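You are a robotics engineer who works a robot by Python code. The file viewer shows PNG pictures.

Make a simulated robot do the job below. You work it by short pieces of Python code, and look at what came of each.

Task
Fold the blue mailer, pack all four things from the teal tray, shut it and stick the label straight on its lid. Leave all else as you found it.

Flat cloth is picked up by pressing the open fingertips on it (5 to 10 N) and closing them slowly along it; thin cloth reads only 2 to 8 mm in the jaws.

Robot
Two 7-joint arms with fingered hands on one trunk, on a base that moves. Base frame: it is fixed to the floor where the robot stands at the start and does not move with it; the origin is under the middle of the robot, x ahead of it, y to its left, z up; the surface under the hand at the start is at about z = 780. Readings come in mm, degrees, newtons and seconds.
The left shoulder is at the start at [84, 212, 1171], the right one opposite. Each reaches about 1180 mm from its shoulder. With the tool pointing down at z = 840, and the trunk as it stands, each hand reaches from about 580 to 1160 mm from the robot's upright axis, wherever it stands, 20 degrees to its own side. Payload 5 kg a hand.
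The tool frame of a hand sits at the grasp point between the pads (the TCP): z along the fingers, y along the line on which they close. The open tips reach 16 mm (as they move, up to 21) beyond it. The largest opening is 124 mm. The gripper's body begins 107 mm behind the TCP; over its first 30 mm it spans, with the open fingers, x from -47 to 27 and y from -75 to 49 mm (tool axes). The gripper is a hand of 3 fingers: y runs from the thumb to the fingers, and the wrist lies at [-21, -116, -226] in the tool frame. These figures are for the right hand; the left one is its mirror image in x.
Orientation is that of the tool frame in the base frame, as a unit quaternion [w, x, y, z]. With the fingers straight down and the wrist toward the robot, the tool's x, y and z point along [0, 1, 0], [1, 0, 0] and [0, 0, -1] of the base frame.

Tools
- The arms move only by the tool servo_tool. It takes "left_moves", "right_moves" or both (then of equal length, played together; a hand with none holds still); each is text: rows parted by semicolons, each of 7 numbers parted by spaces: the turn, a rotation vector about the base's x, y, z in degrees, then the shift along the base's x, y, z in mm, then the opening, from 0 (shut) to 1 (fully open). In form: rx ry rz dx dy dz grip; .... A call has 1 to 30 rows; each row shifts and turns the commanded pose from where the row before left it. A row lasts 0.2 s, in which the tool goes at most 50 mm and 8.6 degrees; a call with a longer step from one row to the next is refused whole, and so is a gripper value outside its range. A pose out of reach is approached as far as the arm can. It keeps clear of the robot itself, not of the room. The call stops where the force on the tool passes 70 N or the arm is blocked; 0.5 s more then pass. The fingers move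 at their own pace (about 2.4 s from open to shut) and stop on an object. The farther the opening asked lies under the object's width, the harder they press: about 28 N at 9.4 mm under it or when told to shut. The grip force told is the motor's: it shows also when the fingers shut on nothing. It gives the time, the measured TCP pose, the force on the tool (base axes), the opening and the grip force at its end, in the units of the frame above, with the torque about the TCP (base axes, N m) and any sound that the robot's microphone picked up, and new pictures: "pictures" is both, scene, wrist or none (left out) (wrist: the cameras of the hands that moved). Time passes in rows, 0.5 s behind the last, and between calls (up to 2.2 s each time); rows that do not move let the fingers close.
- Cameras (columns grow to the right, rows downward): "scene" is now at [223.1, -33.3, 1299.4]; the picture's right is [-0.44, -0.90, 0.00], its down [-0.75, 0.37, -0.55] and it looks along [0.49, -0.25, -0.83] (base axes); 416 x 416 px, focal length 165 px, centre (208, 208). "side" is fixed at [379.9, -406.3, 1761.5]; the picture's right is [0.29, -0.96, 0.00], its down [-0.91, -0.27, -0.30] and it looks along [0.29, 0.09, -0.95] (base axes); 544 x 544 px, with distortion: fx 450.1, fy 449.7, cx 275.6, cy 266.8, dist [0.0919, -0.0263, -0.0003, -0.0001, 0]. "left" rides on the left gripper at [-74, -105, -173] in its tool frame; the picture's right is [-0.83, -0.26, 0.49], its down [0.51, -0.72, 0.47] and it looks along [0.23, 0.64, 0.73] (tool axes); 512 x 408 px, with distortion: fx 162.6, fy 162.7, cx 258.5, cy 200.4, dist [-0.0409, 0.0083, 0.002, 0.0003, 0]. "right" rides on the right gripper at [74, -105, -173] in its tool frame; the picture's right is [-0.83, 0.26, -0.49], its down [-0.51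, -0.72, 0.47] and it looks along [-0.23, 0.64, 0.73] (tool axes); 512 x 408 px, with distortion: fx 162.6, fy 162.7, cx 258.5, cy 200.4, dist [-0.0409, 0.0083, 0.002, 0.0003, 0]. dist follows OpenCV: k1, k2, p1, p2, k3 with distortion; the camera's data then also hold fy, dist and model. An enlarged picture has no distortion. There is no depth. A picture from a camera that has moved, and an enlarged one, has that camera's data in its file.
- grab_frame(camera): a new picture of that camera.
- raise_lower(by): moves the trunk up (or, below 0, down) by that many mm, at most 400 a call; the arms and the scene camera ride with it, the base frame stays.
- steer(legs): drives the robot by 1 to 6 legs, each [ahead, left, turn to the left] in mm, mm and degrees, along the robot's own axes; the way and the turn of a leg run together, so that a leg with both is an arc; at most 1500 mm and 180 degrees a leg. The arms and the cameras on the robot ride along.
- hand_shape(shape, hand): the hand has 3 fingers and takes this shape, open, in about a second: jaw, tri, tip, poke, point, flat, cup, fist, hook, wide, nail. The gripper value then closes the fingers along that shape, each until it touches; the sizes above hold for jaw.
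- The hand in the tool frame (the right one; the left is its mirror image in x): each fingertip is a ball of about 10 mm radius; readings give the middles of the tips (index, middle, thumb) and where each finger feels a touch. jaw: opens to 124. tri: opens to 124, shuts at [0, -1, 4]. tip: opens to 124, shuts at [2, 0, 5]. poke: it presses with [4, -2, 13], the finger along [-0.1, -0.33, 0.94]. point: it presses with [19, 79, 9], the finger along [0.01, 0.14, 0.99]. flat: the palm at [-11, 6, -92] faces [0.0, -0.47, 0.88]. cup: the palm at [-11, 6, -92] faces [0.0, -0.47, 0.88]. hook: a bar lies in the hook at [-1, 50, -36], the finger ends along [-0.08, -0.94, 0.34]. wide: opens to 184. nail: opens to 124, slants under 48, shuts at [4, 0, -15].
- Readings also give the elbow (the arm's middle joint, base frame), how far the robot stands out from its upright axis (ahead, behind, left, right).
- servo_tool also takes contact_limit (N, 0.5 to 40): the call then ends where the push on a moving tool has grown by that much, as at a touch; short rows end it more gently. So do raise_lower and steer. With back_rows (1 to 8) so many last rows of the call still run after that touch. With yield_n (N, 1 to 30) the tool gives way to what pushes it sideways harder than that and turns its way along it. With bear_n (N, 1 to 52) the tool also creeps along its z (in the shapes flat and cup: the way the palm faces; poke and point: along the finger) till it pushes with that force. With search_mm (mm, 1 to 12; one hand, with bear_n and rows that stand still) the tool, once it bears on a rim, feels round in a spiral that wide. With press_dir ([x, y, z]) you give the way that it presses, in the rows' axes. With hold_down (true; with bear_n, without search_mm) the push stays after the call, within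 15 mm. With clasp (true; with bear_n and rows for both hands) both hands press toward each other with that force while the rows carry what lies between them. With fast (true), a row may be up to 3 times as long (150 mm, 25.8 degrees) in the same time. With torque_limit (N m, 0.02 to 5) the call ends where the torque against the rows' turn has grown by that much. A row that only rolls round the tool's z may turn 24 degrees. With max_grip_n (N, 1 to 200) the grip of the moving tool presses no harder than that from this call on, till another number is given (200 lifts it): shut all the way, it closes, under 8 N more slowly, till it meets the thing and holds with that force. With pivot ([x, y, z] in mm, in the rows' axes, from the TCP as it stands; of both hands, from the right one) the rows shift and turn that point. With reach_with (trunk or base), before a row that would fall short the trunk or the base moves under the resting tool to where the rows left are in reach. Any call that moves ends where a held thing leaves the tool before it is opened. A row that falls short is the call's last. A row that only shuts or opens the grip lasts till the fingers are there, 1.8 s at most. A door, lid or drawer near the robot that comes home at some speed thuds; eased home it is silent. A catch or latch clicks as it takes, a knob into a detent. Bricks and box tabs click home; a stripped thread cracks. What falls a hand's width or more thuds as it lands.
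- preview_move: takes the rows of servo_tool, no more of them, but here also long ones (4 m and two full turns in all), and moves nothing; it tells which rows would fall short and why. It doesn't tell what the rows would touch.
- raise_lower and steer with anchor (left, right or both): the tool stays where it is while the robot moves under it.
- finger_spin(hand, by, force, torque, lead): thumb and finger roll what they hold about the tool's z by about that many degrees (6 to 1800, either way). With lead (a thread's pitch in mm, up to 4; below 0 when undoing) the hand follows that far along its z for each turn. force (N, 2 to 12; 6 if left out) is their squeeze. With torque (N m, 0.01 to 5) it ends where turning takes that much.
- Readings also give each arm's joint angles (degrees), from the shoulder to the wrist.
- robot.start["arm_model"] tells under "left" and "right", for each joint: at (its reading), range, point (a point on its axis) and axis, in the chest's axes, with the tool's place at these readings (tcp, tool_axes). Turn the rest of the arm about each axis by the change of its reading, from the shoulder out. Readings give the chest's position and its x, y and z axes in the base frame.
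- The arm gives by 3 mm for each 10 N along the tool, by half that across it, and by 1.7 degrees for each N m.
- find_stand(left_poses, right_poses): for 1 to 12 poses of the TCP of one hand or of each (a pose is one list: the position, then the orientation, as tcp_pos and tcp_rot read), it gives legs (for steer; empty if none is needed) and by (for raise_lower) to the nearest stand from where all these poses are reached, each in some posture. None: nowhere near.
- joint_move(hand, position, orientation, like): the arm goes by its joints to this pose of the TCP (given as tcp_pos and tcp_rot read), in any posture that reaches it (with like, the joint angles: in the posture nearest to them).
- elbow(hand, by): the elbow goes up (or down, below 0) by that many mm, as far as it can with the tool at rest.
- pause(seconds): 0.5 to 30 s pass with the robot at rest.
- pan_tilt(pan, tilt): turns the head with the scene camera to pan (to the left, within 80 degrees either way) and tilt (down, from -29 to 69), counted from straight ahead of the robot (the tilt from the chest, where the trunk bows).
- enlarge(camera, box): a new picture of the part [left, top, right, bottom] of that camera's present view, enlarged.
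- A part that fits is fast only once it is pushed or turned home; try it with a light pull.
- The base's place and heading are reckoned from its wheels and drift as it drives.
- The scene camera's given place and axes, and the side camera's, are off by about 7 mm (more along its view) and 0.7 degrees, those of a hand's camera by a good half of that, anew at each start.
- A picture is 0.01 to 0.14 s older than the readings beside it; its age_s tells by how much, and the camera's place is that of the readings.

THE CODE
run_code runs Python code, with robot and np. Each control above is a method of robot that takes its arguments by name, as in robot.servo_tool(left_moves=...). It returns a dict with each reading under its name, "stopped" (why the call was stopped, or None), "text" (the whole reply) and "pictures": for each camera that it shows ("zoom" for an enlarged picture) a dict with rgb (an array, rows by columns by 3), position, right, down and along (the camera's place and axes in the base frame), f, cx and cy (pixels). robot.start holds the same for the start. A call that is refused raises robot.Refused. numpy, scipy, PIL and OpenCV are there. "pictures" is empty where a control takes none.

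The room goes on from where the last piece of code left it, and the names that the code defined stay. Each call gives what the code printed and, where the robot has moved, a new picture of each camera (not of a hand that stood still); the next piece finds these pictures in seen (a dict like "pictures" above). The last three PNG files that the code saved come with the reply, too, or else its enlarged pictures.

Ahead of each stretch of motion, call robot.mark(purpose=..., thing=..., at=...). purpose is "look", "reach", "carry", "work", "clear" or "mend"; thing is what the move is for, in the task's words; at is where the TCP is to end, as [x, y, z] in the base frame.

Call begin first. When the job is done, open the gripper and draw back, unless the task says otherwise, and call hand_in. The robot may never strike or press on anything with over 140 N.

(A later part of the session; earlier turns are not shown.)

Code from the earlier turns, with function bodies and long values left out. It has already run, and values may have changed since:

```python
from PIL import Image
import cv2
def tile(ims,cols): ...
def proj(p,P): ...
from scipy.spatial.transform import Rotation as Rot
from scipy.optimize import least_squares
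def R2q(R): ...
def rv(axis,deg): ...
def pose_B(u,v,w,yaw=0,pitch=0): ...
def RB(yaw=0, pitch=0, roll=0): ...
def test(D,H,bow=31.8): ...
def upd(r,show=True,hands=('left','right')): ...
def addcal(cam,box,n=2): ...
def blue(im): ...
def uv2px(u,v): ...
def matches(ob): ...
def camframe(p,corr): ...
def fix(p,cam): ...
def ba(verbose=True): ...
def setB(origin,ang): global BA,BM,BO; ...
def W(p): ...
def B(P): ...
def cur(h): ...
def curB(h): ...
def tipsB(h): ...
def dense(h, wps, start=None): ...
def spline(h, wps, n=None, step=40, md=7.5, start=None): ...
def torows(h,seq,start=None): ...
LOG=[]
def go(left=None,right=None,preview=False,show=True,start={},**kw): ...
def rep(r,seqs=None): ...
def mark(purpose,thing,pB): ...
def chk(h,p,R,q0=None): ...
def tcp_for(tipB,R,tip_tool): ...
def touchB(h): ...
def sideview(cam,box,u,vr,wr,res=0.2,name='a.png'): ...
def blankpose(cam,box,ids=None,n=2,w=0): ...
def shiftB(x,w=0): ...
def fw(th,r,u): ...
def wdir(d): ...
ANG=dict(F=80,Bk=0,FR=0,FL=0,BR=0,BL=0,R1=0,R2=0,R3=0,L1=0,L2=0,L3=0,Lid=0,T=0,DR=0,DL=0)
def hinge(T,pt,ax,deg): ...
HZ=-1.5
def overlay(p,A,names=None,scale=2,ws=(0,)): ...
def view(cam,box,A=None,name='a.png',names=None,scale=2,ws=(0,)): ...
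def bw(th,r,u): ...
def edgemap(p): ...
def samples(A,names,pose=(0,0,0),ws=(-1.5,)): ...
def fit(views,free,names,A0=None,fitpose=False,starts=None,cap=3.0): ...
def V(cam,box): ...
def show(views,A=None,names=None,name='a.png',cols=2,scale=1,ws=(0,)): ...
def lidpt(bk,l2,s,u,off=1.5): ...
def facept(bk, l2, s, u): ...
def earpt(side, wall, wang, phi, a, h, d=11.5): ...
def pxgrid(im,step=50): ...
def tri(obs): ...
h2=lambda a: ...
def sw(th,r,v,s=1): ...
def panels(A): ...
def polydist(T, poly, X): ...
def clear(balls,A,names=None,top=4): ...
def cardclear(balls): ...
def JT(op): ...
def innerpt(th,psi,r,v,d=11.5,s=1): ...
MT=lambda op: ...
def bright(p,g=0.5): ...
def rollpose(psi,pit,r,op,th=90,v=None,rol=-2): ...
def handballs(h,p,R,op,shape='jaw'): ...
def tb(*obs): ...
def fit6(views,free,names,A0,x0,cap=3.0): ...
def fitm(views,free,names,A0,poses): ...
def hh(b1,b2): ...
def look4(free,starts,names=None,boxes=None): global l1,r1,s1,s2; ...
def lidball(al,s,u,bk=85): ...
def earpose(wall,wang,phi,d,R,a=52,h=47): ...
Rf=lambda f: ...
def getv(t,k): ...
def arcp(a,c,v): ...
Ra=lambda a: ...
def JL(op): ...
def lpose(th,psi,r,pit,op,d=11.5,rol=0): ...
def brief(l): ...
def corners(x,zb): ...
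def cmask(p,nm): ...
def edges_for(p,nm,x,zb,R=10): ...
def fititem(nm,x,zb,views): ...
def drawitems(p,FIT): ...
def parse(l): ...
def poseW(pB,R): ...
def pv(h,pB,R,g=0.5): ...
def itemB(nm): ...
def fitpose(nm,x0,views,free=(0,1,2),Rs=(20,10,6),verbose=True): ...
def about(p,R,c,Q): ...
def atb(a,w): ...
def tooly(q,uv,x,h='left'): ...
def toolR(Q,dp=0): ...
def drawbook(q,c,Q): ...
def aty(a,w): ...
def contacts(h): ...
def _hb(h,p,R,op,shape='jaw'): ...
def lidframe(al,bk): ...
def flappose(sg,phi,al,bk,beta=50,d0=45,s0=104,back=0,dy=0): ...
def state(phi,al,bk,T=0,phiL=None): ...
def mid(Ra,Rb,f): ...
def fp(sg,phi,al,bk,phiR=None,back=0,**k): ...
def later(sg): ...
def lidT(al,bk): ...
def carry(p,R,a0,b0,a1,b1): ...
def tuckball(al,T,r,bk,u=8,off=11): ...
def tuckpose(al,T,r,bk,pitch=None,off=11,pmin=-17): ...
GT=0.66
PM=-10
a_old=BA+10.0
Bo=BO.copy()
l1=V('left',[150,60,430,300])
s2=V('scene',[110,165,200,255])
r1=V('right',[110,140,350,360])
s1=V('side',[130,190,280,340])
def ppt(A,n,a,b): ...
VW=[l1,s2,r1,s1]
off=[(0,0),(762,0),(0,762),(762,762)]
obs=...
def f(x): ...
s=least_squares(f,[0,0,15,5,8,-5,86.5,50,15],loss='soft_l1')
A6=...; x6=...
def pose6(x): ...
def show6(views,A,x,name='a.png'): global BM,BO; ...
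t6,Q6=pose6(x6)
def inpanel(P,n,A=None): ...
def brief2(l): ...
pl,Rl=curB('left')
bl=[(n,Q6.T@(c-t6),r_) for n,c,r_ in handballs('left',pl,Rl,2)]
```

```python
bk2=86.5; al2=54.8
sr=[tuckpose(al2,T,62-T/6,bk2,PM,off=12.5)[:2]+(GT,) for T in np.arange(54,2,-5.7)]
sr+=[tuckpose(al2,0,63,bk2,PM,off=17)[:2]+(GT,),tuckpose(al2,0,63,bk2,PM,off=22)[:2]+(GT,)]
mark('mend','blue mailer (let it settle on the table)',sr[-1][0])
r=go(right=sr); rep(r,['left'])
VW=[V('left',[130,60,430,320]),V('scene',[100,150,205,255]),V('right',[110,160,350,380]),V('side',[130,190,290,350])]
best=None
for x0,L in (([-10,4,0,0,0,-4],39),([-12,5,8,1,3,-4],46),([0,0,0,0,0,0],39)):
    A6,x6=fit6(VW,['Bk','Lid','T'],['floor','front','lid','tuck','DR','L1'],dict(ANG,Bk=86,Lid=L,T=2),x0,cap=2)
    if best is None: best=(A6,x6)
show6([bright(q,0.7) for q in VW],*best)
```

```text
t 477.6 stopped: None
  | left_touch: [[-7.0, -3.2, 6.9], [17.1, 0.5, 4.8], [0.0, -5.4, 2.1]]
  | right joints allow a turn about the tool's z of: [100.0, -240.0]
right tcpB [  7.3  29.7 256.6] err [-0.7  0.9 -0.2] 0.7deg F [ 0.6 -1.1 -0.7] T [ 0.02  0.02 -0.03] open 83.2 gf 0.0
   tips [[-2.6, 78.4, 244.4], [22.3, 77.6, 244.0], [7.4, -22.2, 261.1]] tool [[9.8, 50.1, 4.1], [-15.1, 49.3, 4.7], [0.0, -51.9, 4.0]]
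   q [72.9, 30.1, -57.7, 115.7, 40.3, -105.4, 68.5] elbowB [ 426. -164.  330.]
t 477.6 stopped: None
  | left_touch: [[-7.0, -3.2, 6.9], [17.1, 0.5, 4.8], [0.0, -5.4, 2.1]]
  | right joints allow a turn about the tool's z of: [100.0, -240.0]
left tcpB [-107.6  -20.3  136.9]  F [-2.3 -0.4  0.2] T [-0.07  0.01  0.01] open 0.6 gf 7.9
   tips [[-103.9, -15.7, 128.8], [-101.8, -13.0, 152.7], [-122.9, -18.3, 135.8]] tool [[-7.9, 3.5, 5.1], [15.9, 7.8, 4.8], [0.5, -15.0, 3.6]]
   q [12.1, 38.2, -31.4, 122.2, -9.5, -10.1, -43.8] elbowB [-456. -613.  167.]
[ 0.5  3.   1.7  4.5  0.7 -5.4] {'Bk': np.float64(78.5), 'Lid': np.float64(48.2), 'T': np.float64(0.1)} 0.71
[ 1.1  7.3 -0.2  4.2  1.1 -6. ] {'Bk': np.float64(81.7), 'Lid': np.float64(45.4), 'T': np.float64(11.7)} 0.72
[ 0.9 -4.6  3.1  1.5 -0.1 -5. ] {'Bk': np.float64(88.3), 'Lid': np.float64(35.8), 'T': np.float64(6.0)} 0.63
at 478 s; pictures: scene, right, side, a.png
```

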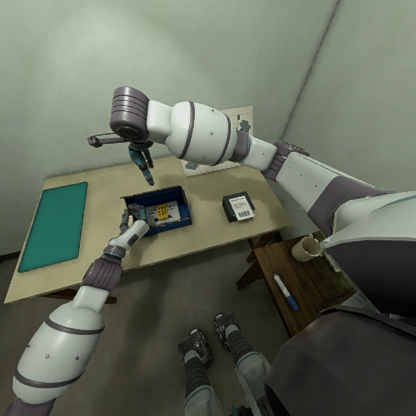

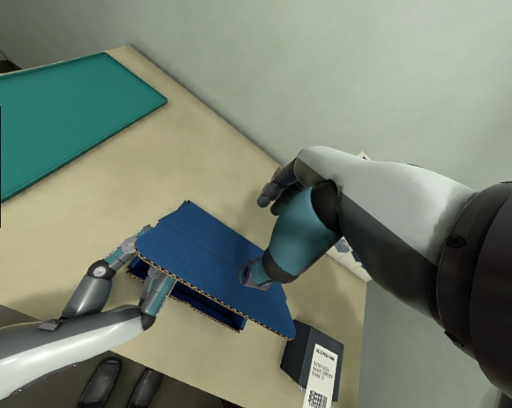

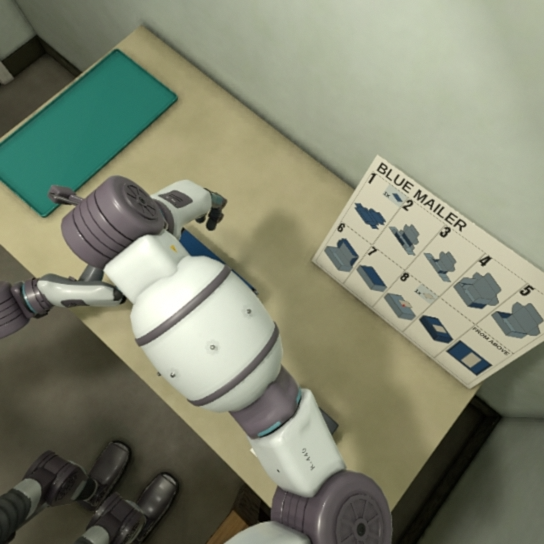

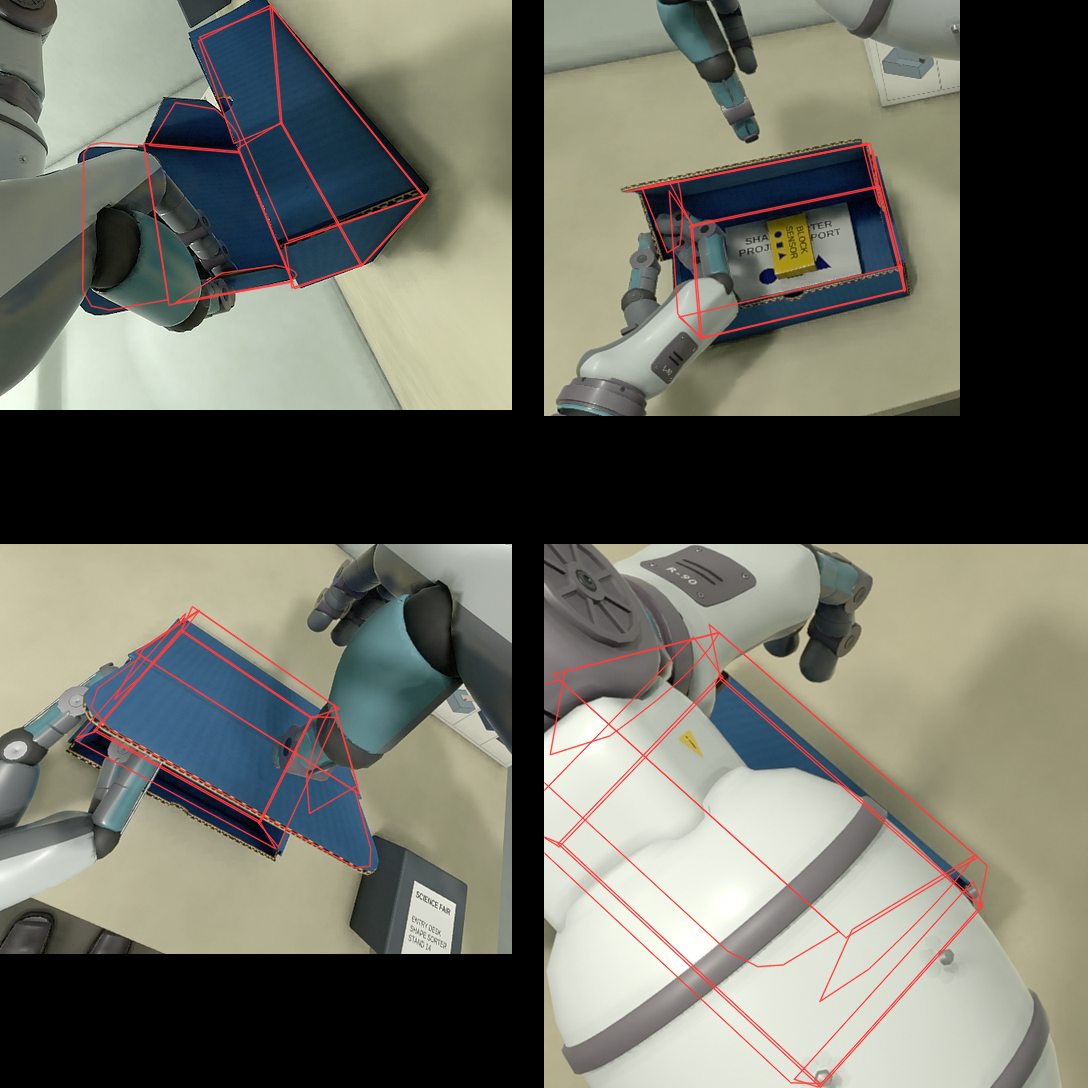

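```python
ANG.update(Bk=86.5,Lid=38,T=3,DL=91,DR=89.5)
fitm(VW[:3],['Bk','Lid','T'],['floor','front','lid','tuck','DR','L1'],dict(ANG),[(0,-8,-5),(0,-12,-4),(-3,-5,-5),(2,-10,-6)])
print('alpha',180-ANG['Bk']-ANG['Lid']); show([bright(q,0.7) for q in VW],names=['floor','front','back','lid','tuck','DR','DL','L1','R1'])
print(curB('left'),tipsB('left').round(1),curB('right')[0],tipsB('right').round(1))
```

```text
fit {'Bk': 86.9, 'Lid': 37.5, 'T': 7.4} [-0.18  0.06 -0.15] cost 1.02
 [ 572.  -163.7  782.3] -24.8
alpha 55.55044133463393
(array([-105.87386705,  -21.92669092,  136.91353412]), array([[-0.09829875,  0.97712236, -0.18859811],
       [ 0.09711134,  0.19802998,  0.97537352],
       [ 0.99040736,  0.07756299, -0.11435576]])) [[-102.6  -17.   128.8]
 [-100.7  -14.2  152.7]
 [-121.3  -21.3  135.8]] [  4.07922338  38.12227164 256.61353412] [[-10.1  85.8 244.4]
 [ 14.7  87.2 244. ]
 [  8.8 -13.5 261.1]]
at 478 s; pictures: a.png
```

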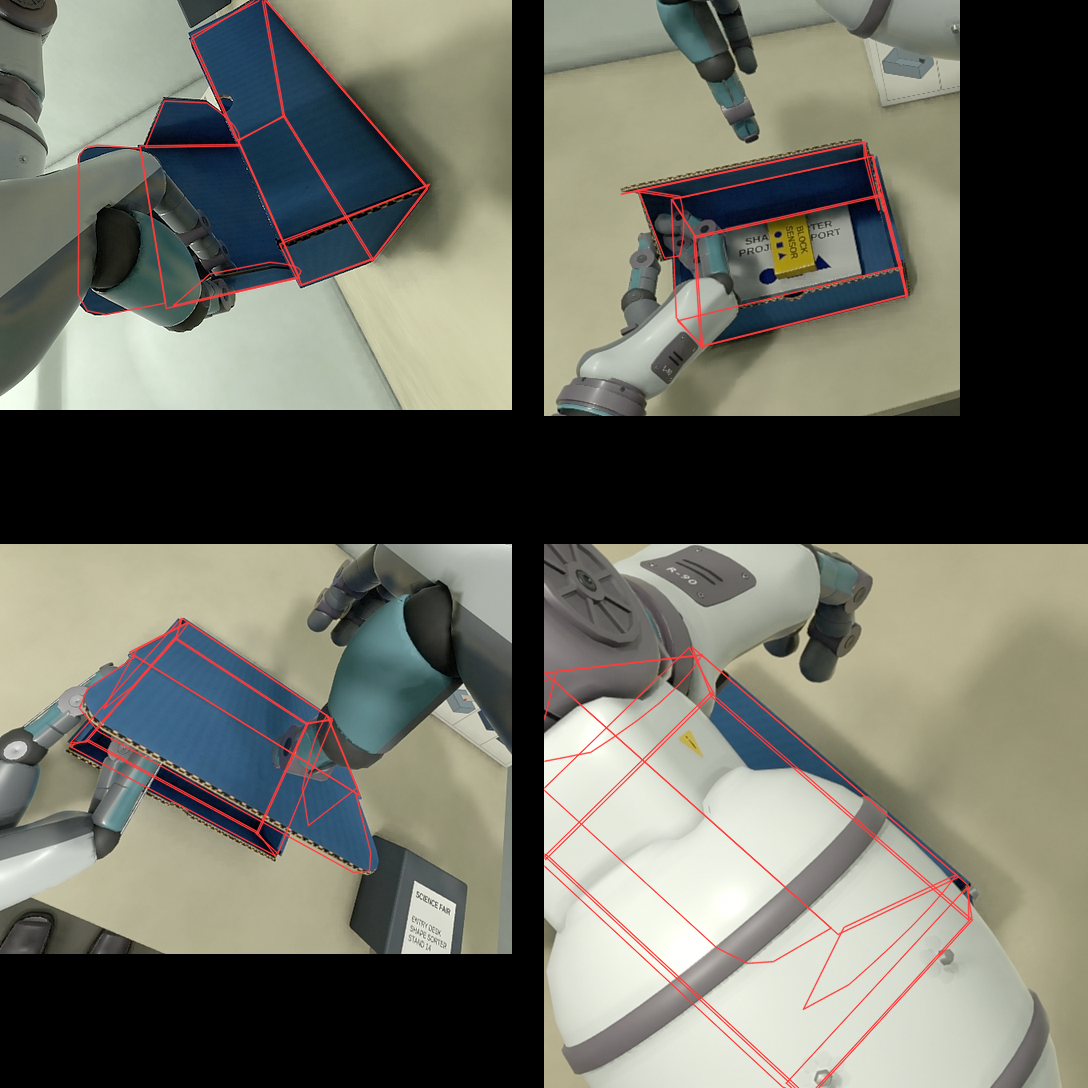

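```python
bk2=ANG['Bk']; al2=180-bk2-ANG['Lid']; H,es,n=lidframe(al2,bk2)
t=np.radians(10); zS=np.array([0,np.cos(t),np.sin(t)]); yS=np.array([1,0,0.]); RS=np.c_[np.cross(yS,zS),yS,zS]; GS=0.8
MID=np.array([15.5,62*GS+10.3,4.8])
pS=H+129*es+12.5*n+np.array([-26,0,0])-RS@MID; print(pS)
pl,Rl=curB('left')
sl=[(pl+np.array([-1,0,0]),Rl,GS)]*3+spline('left',[(pS-zS*12+np.array([-4,0,-2]),RS,GS),(pS,RS,GS)],n=8)
pre=tuckpose(al2,6,63,bk2,PM,off=20); du=np.array([-24,0,0])
sr=spline('right',[(pre[0]+du,pre[1],GT)],n=len(sl))
for k,(p,R,g) in enumerate(sl): print(p.round(0),clear(handballs('left',p,R,min(99,10.3*(k+1))),ANG,top=2))
for T in (50,60,65,70): print(T,clear(handballs('left',pS,RS,99),dict(ANG,T=T),names=['tuck'],top=1))
print(min((round(c[2]-r_),n_) for n_,c,r_ in handballs('left',pS,RS,99)))
r=go(left=sl,right=sr,preview=True)
```

```text
[-85.9         -4.13334312 159.09456767]
[-107.  -22.  137.] [(3.2, 'DL', 'thumb', 39), (3.9, 'DL', 'middle', 23)]
[-107.  -22.  137.] [(8.3, 'DL', 'thumb', 39), (8.9, 'DL', 'middle', 23)]
[-107.  -22.  137.] [(13.3, 'DL', 'thumb', 39), (14.0, 'DL', 'middle', 23)]
[-105.  -22.  138.] [(16.9, 'DL', 'thumb', 39), (20.1, 'lid', 'middle', 23)]
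[-104.  -22.  140.] [(19.3, 'lid', 'middle', 23), (20.7, 'DL', 'thumb', 39)]
[-102.  -21.  142.] [(18.4, 'lid', 'middle', 23), (23.9, 'DL', 'thumb', 34)]
[-100.  -20.  145.] [(17.3, 'lid', 'middle', 23), (25.5, 'DL', 'thumb', 34)]
[-97. -19. 148.] [(16.2, 'lid', 'middle', 23), (24.5, 'tuck', 'middle', 23)]
[-94. -18. 151.] [(14.9, 'lid', 'middle', 23), (21.8, 'tuck', 'middle', 23)]
[-90. -16. 155.] [(13.6, 'lid', 'middle', 23), (19.2, 'tuck', 'middle', 23)]
[-86.  -4. 159.] [(1.3, 'lid', 'middle', 23), (11.0, 'lid', 'index', 11)]
50 [(13.0, 'tuck', 'middle', 23)]
60 [(13.0, 'tuck', 'middle', 23)]
65 [(11.1, 'tuck', 'middle', 14)]
70 [(5.5, 'tuck', 'middle', 14)]
(34, 'cam')
11 rows; every row is in reach
left fingertips at the last pose, as now bent (base frame): [[607.0, -90.0, 935.0], [600.0, -92.0, 959.0], [612.0, -72.0, 944.0]]
right fingertips at the last pose, as now bent (base frame): [[646.0, -170.0, 1022.0], [636.0, -192.0, 1022.0], [551.0, -136.0, 1041.0]]
at 478 s; pictures: scene, side
```

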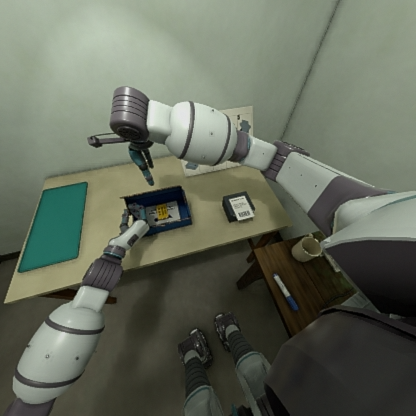

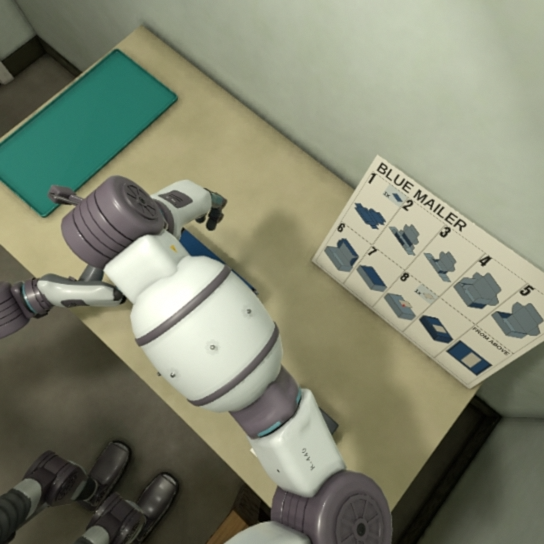

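```python
mark('reach','lid of the blue mailer (prop it under the tuck crease)',pS)
sl[-1]=(pS-zS*2,RS,GS)
r=go(left=sl,right=sr)
VW=[V('left',[130,60,430,340]),V('scene',[100,150,205,255]),V('right',[110,160,350,380])]
fitm(VW,['Bk','Lid','T'],['floor','front','lid','tuck','DR','DL','L1'],dict(ANG,DL=89.5),[(0,0,0),(1,2,1)])
print('alpha',180-ANG['Bk']-ANG['Lid']); show([bright(q,0.7) for q in VW],names=['floor','front','back','lid','tuck','DR','DL','L1','R1'])
def inp(P,n,A=None): T=panels(A or ANG)[n][0]; return (np.linalg.inv(T)@np.r_[P,1])[:3].round(1)
print('left middle on lid',inp(tipsB('left')[1],'lid'),'right thumb on tuck',inp(tipsB('right')[2],'tuck'))
```

```text
t 480.5 stopped: None
  | right_touch: [-, -, [4.1, -58.5, 15.8]]
  | left joints allow a turn about the tool's z of: [190.0, -140.0]
  | right joints allow a turn about the tool's z of: [90.0, -240.0]
left tcpB [-86.   -7.2 160.6] err [-0.1 -1.1  1.9] 0.2deg F [ 0.4  0.3 -0.3] T [0.01 0.   0.02] open 99.8 gf 0.0
   tips [[-27.6, 0.0, 153.5], [-26.7, -5.7, 177.5], [-147.2, -3.5, 161.7]] tool [[-8.0, 58.4, 5.9], [16.6, 59.2, 4.5], [0.2, -61.2, 3.9]]
   q [15.2, 38.4, -32.7, 114.9, -15.7, 10.4, -49.0] elbowB [-405. -624.  166.]
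right tcpB [-16.   20.5 252.9] err [ 0.  -2.  -1.8] 0.4deg F [ 1.8  0.5 -0.1] T [ 0.   -0.03  0.01] open 82.5 gf 0.1
   tips [[-25.5, 69.2, 240.3], [-0.6, 68.2, 239.8], [-15.6, -31.0, 257.7]] tool [[9.8, 50.1, 4.1], [-15.1, 49.3, 4.7], [-0.7, -51.5, 4.1]]
   q [77.8, 29.2, -64.7, 115.6, 42.9, -106.3, 79.6] elbowB [ 426. -102.  362.]
fit {'Bk': 86.7, 'Lid': 36.7, 'T': 8.4} [ 0.61  1.69 -0.18] cost 1.10
 [ 573.3 -165.   782.3] -24.97
alpha 56.64647929241423
left middle on lid [-27.3 288.3  16.9] right thumb on tuck [-16.1 367.8 -15.6]
at 480 s; pictures: scene, right, left, side, a.png
```

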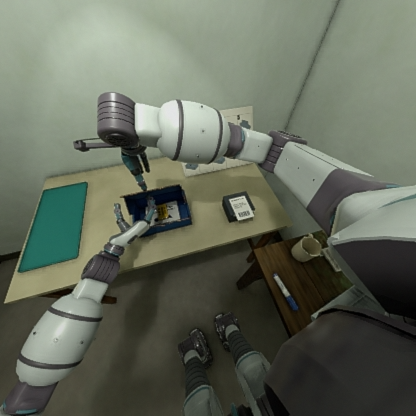

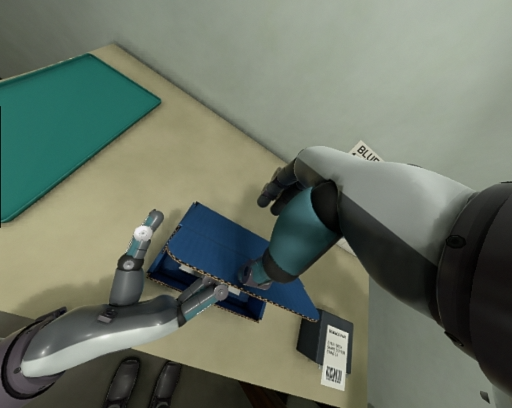

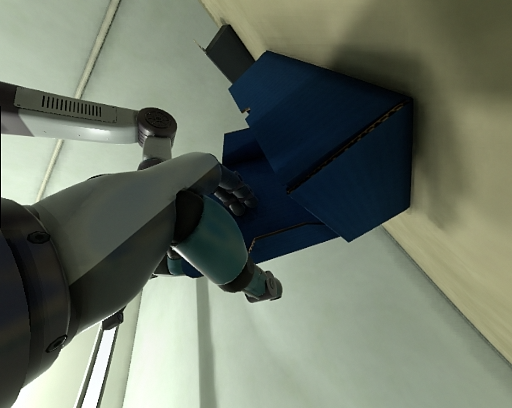

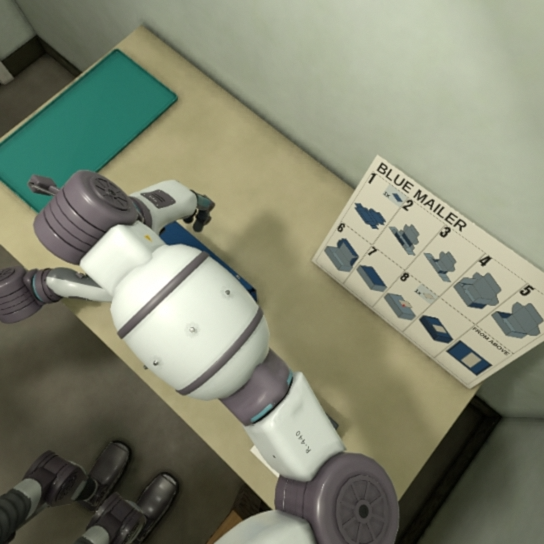

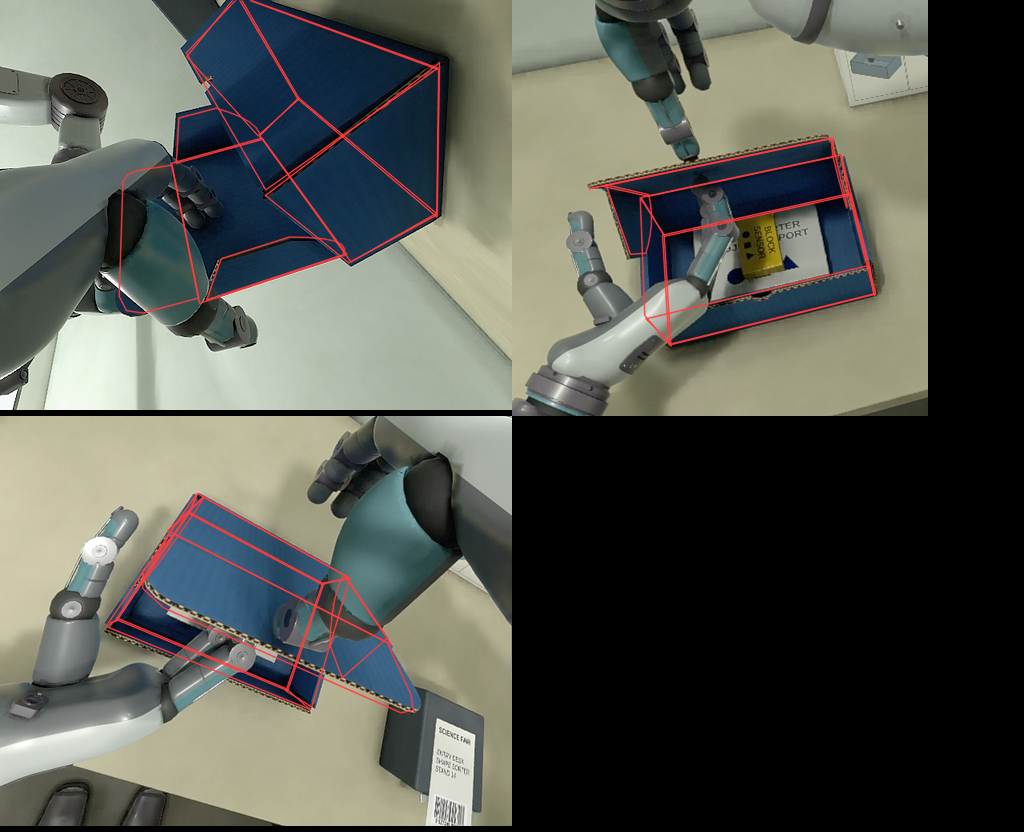

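```python
bk2=ANG['Bk']; al2=180-bk2-ANG['Lid']; H,es,n=lidframe(al2,bk2)
MID=np.array([16.3,59.3,4.6]); pS=H+130*es+11*n+np.array([-26,0,0])-RS@MID
def tp(al,T,r,pitch=PM,u=-16):
    e=al-T; off=1.5+max(9.4,13.5*np.cos(np.radians(e-30+(pitch if pitch is not None else 0))))
    p,R,a=tuckpose(al,T,r,bk2,pitch,off=off,pmin=PM); return p+np.array([u-8,0,0]),R,GT
sr=[tp(al2,T,63) for T in (8,10,14,19,24,29,34,39,44)]
sl=spline('left',[(pS,RS,GS)],n=2)
mark('work','tuck flap of the blue mailer lid (fold)',sr[-1][0])
r=go(left=sl,right=sr)
VW=[V('left',[130,60,430,340]),V('scene',[100,150,205,255]),V('right',[110,160,350,380])]
fitm(VW,['Bk','Lid','T'],['floor','front','lid','tuck','DR','DL','L1'],dict(ANG,T=36),[(0,0,0),(0,4,0)])
print('alpha',180-ANG['Bk']-ANG['Lid']); show([bright(q,0.7) for q in VW],names=['floor','front','back','lid','tuck','DR','DL','L1','R1'])
print('left middle on lid',inp(tipsB('left')[1],'lid'),'right thumb on tuck',inp(tipsB('right')[2],'tuck'))
```

```text
t 482.8 stopped: None
  | left_touch: [-, [20.9, 59.9, 16.7], -]
  | right_touch: [-, -, [5.4, -60.9, 15.2]]
  | left joints allow a turn about the tool's z of: [190.0, -140.0]
  | right joints allow a turn about the tool's z of: [110.0, -250.0]
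left tcpB [-84.5  -1.2 158.9] err [ 0.8 -0.3 -2.6] 0.5deg F [-0.1 -3.7 -3.5] T [ 0.04  0.2  -0.2 ] open 100.5 gf 0.1
   tips [[-26.1, 5.7, 151.7], [-26.2, 0.7, 174.5], [-145.6, 3.0, 160.1]] tool [[-8.0, 58.4, 5.9], [15.3, 58.2, 4.9], [0.2, -61.2, 3.9]]
   q [16.8, 38.6, -33.7, 114.0, -15.6, 10.8, -48.3] elbowB [-405. -615.  167.]
right tcpB [-16.2  -6.8 224.2] err [-0.2  0.9  1.8] 0.7deg F [-0.5  3.   2.2] T [-0.17  0.02 -0.04] open 85.2 gf 0.2
   tips [[-26.5, 41.7, 211.2], [-1.6, 41.0, 210.6], [-15.8, -60.2, 230.1]] tool [[9.8, 50.1, 4.1], [-15.1, 49.3, 4.7], [0.0, -53.6, 3.9]]
   q [75.5, 29.9, -66.6, 118.2, 41.5, -105.5, 81.8] elbowB [ 433. -112.  346.]
fit {'Bk': 86.7, 'Lid': 46.4, 'T': 25.1} [-3.19 15.76 -4.25] cost 1.53
 [ 588.9 -168.7  782.3] -29.22
alpha 46.862899204504856
left middle on lid [-21.8 293.6   2.7] right thumb on tuck [ -6.9 372.7 -22.7]
at 483 s; pictures: scene, right, left, side, a.png
```

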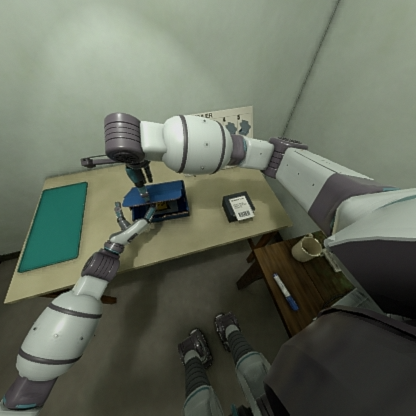

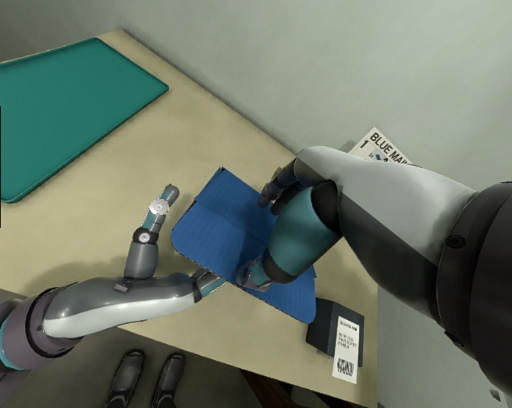

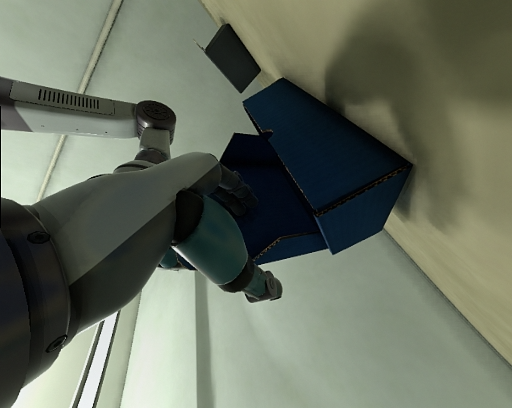

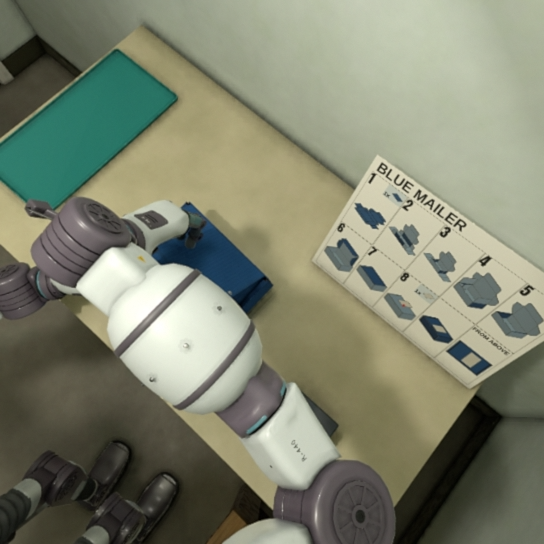

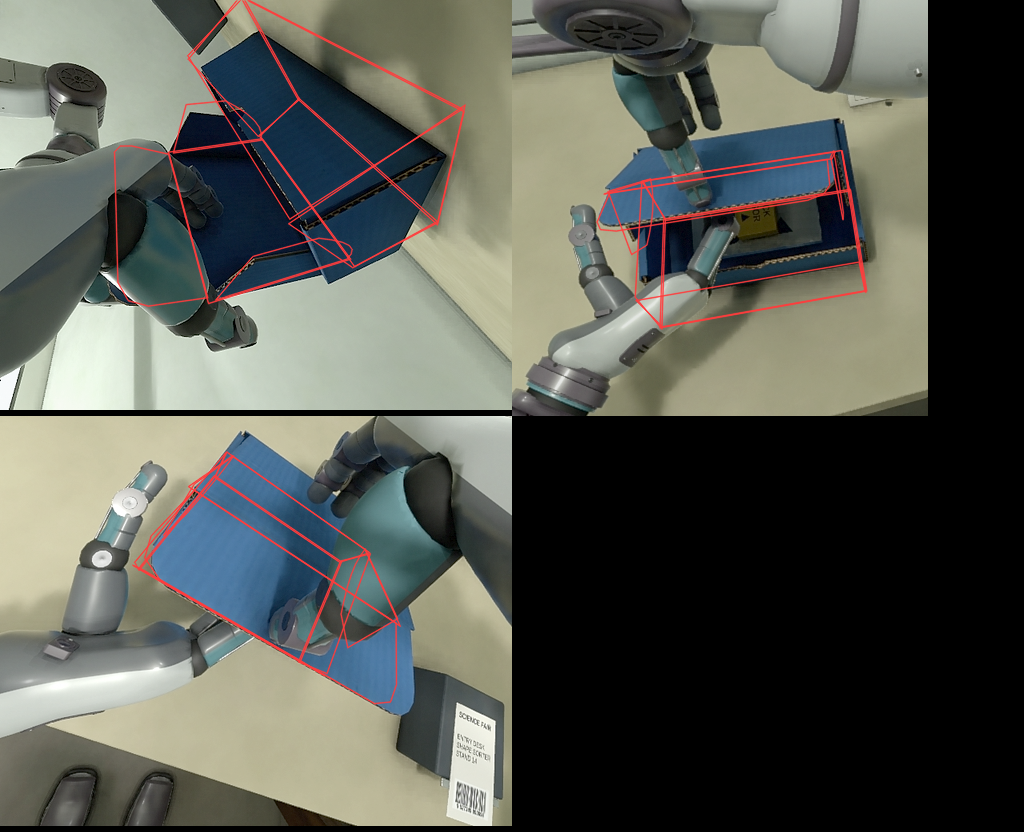

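```python
setB([573.3,-165.0,BO[2]],-24.97); ANG.update(Bk=86.7,Lid=36.7,T=8.4)
VW=[V('left',[170,60,430,290]),V('scene',[110,165,200,240]),V('right',[150,155,330,335]),V('side',[160,185,290,325])]
Image.fromarray(tile([cv2.resize(bright(q,0.55)['rgb'],None,fx=1.4,fy=1.4,interpolation=cv2.INTER_CUBIC) for q in VW],2)).save('b.png')
res=[]
for x0,L,T in (([0,30,15,12,0,-4],37,12),([0,25,10,8,0,-3],40,20),([-3,35,18,14,0,-5],36,10)):
    res.append(fit6(VW,['Bk','Lid','T'],['floor','front','lid','tuck','DR','DL','L1'],dict(ANG,Bk=86.5,Lid=L,T=T),x0,cap=2))
show6([bright(q,0.7) for q in VW],*res[0])
```

```text
[ 2.3 56.3 18.2 13.2  0.4 -3.7] {'Bk': np.float64(88.3), 'Lid': np.float64(43.6), 'T': np.float64(14.1)} 0.62
[ 2.3 56.3 18.2 13.2  0.4 -3.7] {'Bk': np.float64(88.3), 'Lid': np.float64(43.6), 'T': np.float64(14.1)} 0.62
[ 2.3 56.3 18.2 13.2  0.4 -3.7] {'Bk': np.float64(88.3), 'Lid': np.float64(43.6), 'T': np.float64(14.1)} 0.62
at 483 s; pictures: b.png, a.png
```

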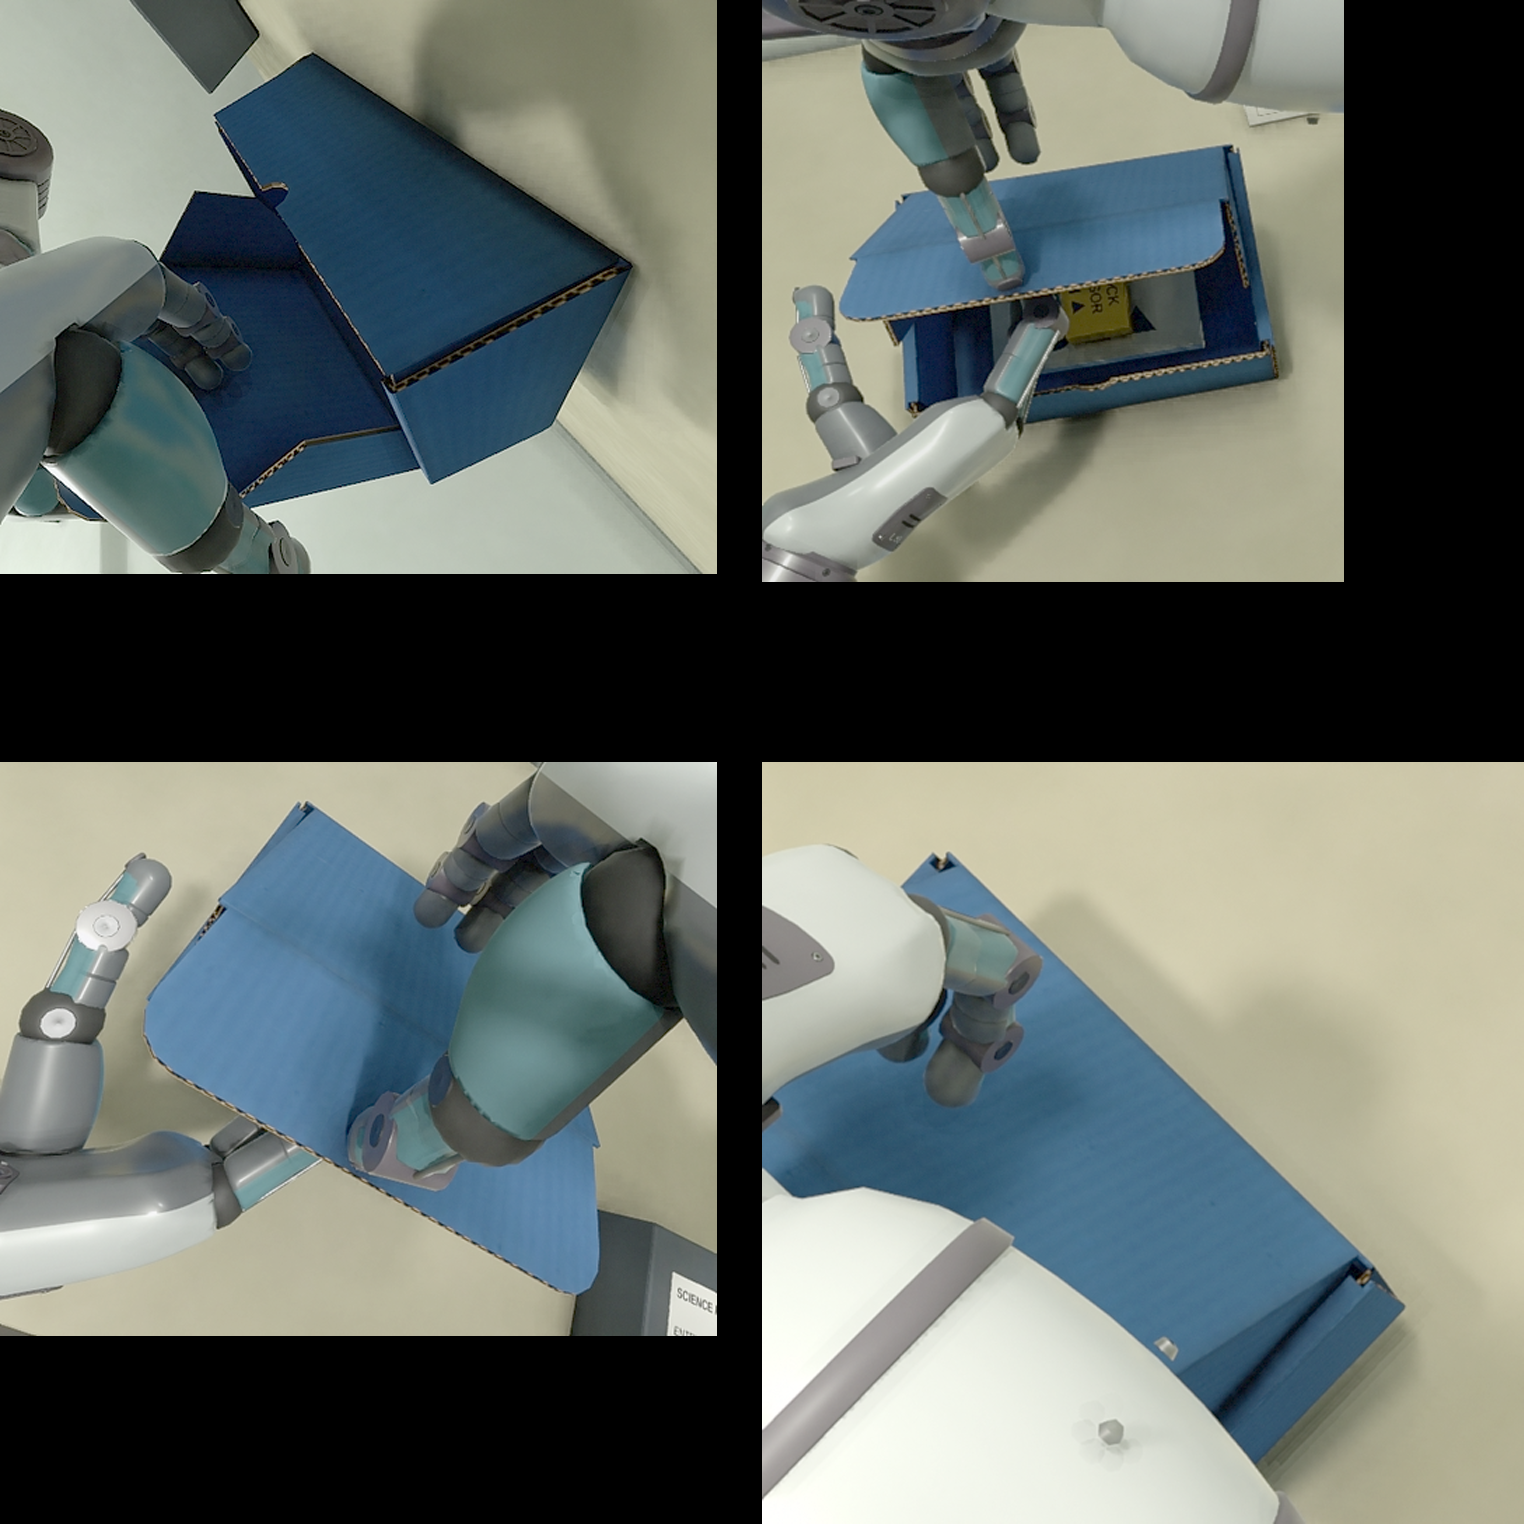

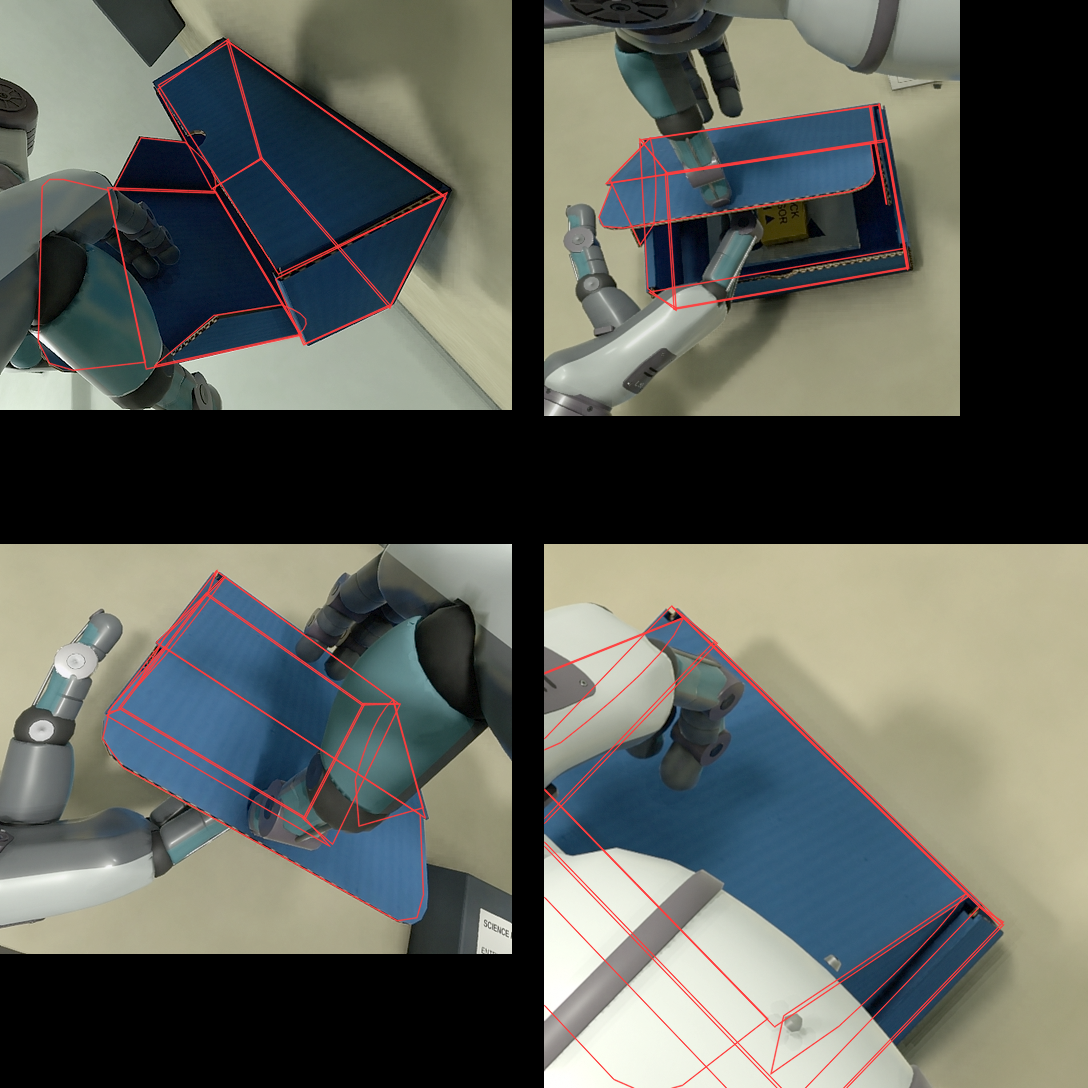

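```python
A6,x6=res[0]; t6,Q6=pose6(x6)
E=t6+Q6@np.array([0,-78.5,-3.]); print('front edge',E.round(1))
yaw=x6[5]; o=E+rv([0,0,1],yaw)@np.array([0,78.5,3.]); shiftB([o[0],o[1],yaw]); print(BO,BA)
ANG.update(Bk=A6['Bk'],Lid=A6['Lid'],T=A6['T']); bk2=ANG['Bk']; al2=180-bk2-ANG['Lid']; tau0=13.2
def tilt(P,tau): e=np.array([0,-78.5,-3.]); return e+rv([1,0,0],tau+1e-9)@(np.asarray(P)-e)
print('left mid',inp(tilt(tipsB('left')[1],-tau0),'lid'),'thumb',inp(tilt(tipsB('right')[2],-tau0),'tuck'),al2)
from scipy.optimize import brentq
def tipsR(g): return np.array([0,-(62*g+10.7),3.7-2.0*max(0,g-0.8)/0.2]),np.array([9.5,62*g+9.3,4.3]),np.array([-15.3,62*g+9.3,4.8])
NAIL=np.array([0,-6.7,11.7])
def rpose(tau,al,T,r,g,roll,u=-20,gap=0.0,pitch=None,yaw=0):
    th,fi,fm=tipsR(g); H,es,n=lidframe(al,bk2); t=np.radians(T); no=np.sin(t)*es-np.cos(t)*n
    def at(a):
        R=RB(yaw,a,roll); off=1.5+max(9.4,-(R@NAIL)@no); c=tuckball(al,T,r,bk2,u=u,off=off); return c-R@th,R
    def d(a):
        p,R=at(a); return min(-(p+R@f-H)@n for f in(fi,fm))-11.5-gap
    a=brentq(d,-80,40) if pitch is None else pitch+tau
    p,R=at(a); return tilt(p,tau),rv([1,0,0],tau+1e-9)@R,a
def lpose(tau,al,s=131,off=11,u=-26):
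    H,es,n=lidframe(al,bk2); return tilt(H+s*es+off*n+np.array([u,0,0]),tau)-RS@MID,RS
for al in (48,53):
    for roll in (0,20,35):
        p,R,a=rpose(0,al,14,61,1.0,roll); print(al,roll,round(a),p.round(0),pv('right',p,R))
print(lpose(0,53)[0],pv('left',*lpose(0,53)))
```

```text
front edge [ -2.8 -19.3  -2.6]
[ 625.84041058 -191.96993968  782.28646588] -28.654513595298507
left mid [-24.7 287.5  12.5] thumb [-10.4 367.3 -14.5] 48.096701898132736
48 0 -41 [-20.  -9. 185.] every row is in reach 
48 20 -39 [-19.  -7. 187.] every row is in reach 
48 35 -37 [-19.  -7. 187.] every row is in reach 
53 0 -46 [-20.   1. 192.] every row is in reach 
53 20 -44 [-19.   3. 194.] every row is in reach 
53 35 -42 [-19.   3. 194.] every row is in reach 
[-85.3        -10.06642855 157.11729647] every row is in reach
at 483 s; pictures: scene, side
```

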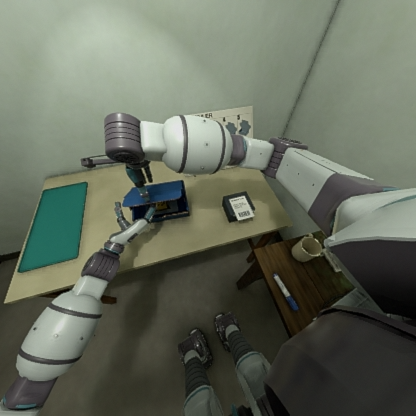

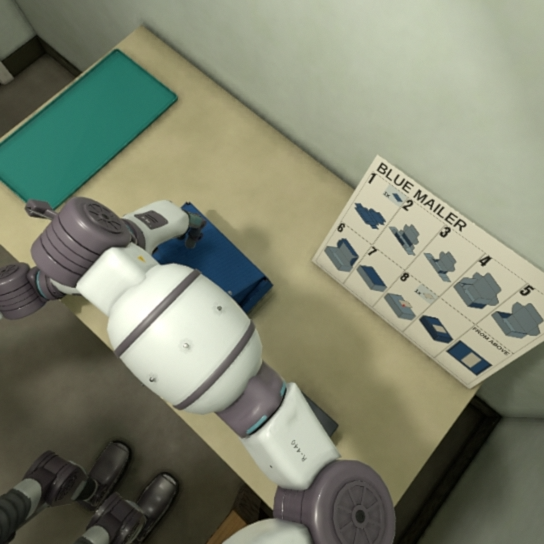

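```python
H,es,n=lidframe(al2,bk2); gap0=min(-(tilt(t,-tau0)-H)@n for t in tipsB('right')[:2])-11.5; print(gap0)
N=12; sl=[]; sr=[]; ALT=53
for k in range(1,N+1):
    f=k/N; e=0.5-0.5*np.cos(np.pi*f); tau=tau0*(1-e); al=al2+(ALT-al2)*max(0,(f-0.6)/0.4); g=0.66+0.34*min(1,f/0.75); gl=0.66+0.34*np.clip((f-1/N)/0.75,0,1)
    r_=62-5*np.sin(np.pi*f); T=14-3*min(1,f*2)
    p,R,a=rpose(tau,al,T,r_,gl,0,u=-12,gap=gap0*(1-f)+1.0*f,yaw=3.7*(1-f)); sr.append((p,R,g))
    p,R=lpose(tau,al,s=133-2*f,u=-25+7*f); sl.append((p,rv([0,0,1],3.7*(1-f)+1e-9)@R,GS))
print(curB('right')[0].round(1),curB('left')[0].round(1))
for a,b in zip(sl,sr): print(a[0].round(1),b[0].round(1),round(b[2],2))
sr2=[rpose(0,ALT,T,62-max(0,T-30)/5,1.0,0,u=-12,gap=-1.0)[:2]+(1.0,) for T in (20,35,50,66)]
r=go(left=sl+[sl[-1]]*4,right=sr+sr2,preview=True)
for T in (55,60,65): print(T,clear(handballs('left',*sl[-1][:2],99),state(90,ALT,bk2,T),names=['tuck'],top=1))
print(clear(handballs('left',*sl[-1][:2],99),state(90,ALT,bk2,10),names=['front','DL','L1'],top=2),min((round(c[2]-r_),n_) for n_,c,r_ in handballs('left',*sl[-1][:2],99)))
```

```text
27.934703872803816
[-14.3 -66.9 224.2] [-82.7 -65.6 158.9]
[-83.7 -59.2 159.9] [-14.8 -64.9 223. ] 0.7
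[-83.1 -57.  159.6] [-14.6 -59.2 219.6] 0.74
[-82.6 -53.6 159. ] [-14.4 -52.3 216.1] 0.77
[-82.  -49.2 158.2] [-14.2 -44.6 212.3] 0.81
[-81.4 -44.1 157.2] [-14.  -36.6 208.4] 0.85
[-80.8 -38.7 155.9] [-13.7 -28.8 204.2] 0.89
[-80.2 -33.4 154.5] [-13.4 -21.7 199.8] 0.92
[-79.6 -27.2 154.5] [-13.2 -13.9 196.9] 0.96
[-79.  -21.4 154.8] [-12.9  -7.  194.5] 1.0
[-78.5 -16.4 155.2] [-12.6  -1.4 192.5] 1.0
[-77.9 -12.6 155.9] [-12.3   1.3 193. ] 1.0
[-77.3 -10.1 157.1] [-12.    2.5 194.2] 1.0
16 rows; every row is in reach
left fingertips at the last pose, as now bent (base frame): [[632.0, -174.0, 934.0], [628.0, -172.0, 957.0], [687.0, -67.0, 941.0]]
right fingertips at the last pose, as now bent (base frame): [[670.0, -193.0, 913.0], [659.0, -214.0, 913.0], [586.0, -157.0, 963.0]]
55 [(11.3, 'tuck', 'middle', 23)]
60 [(11.3, 'tuck', 'middle', 23)]
65 [(6.8, 'tuck', 'middle', 14)]
[(11.8, 'DL', 'thumb', 33), (39.6, 'front', 'palm', 45)] (32, 'cam')
at 483 s; pictures: scene, side
```

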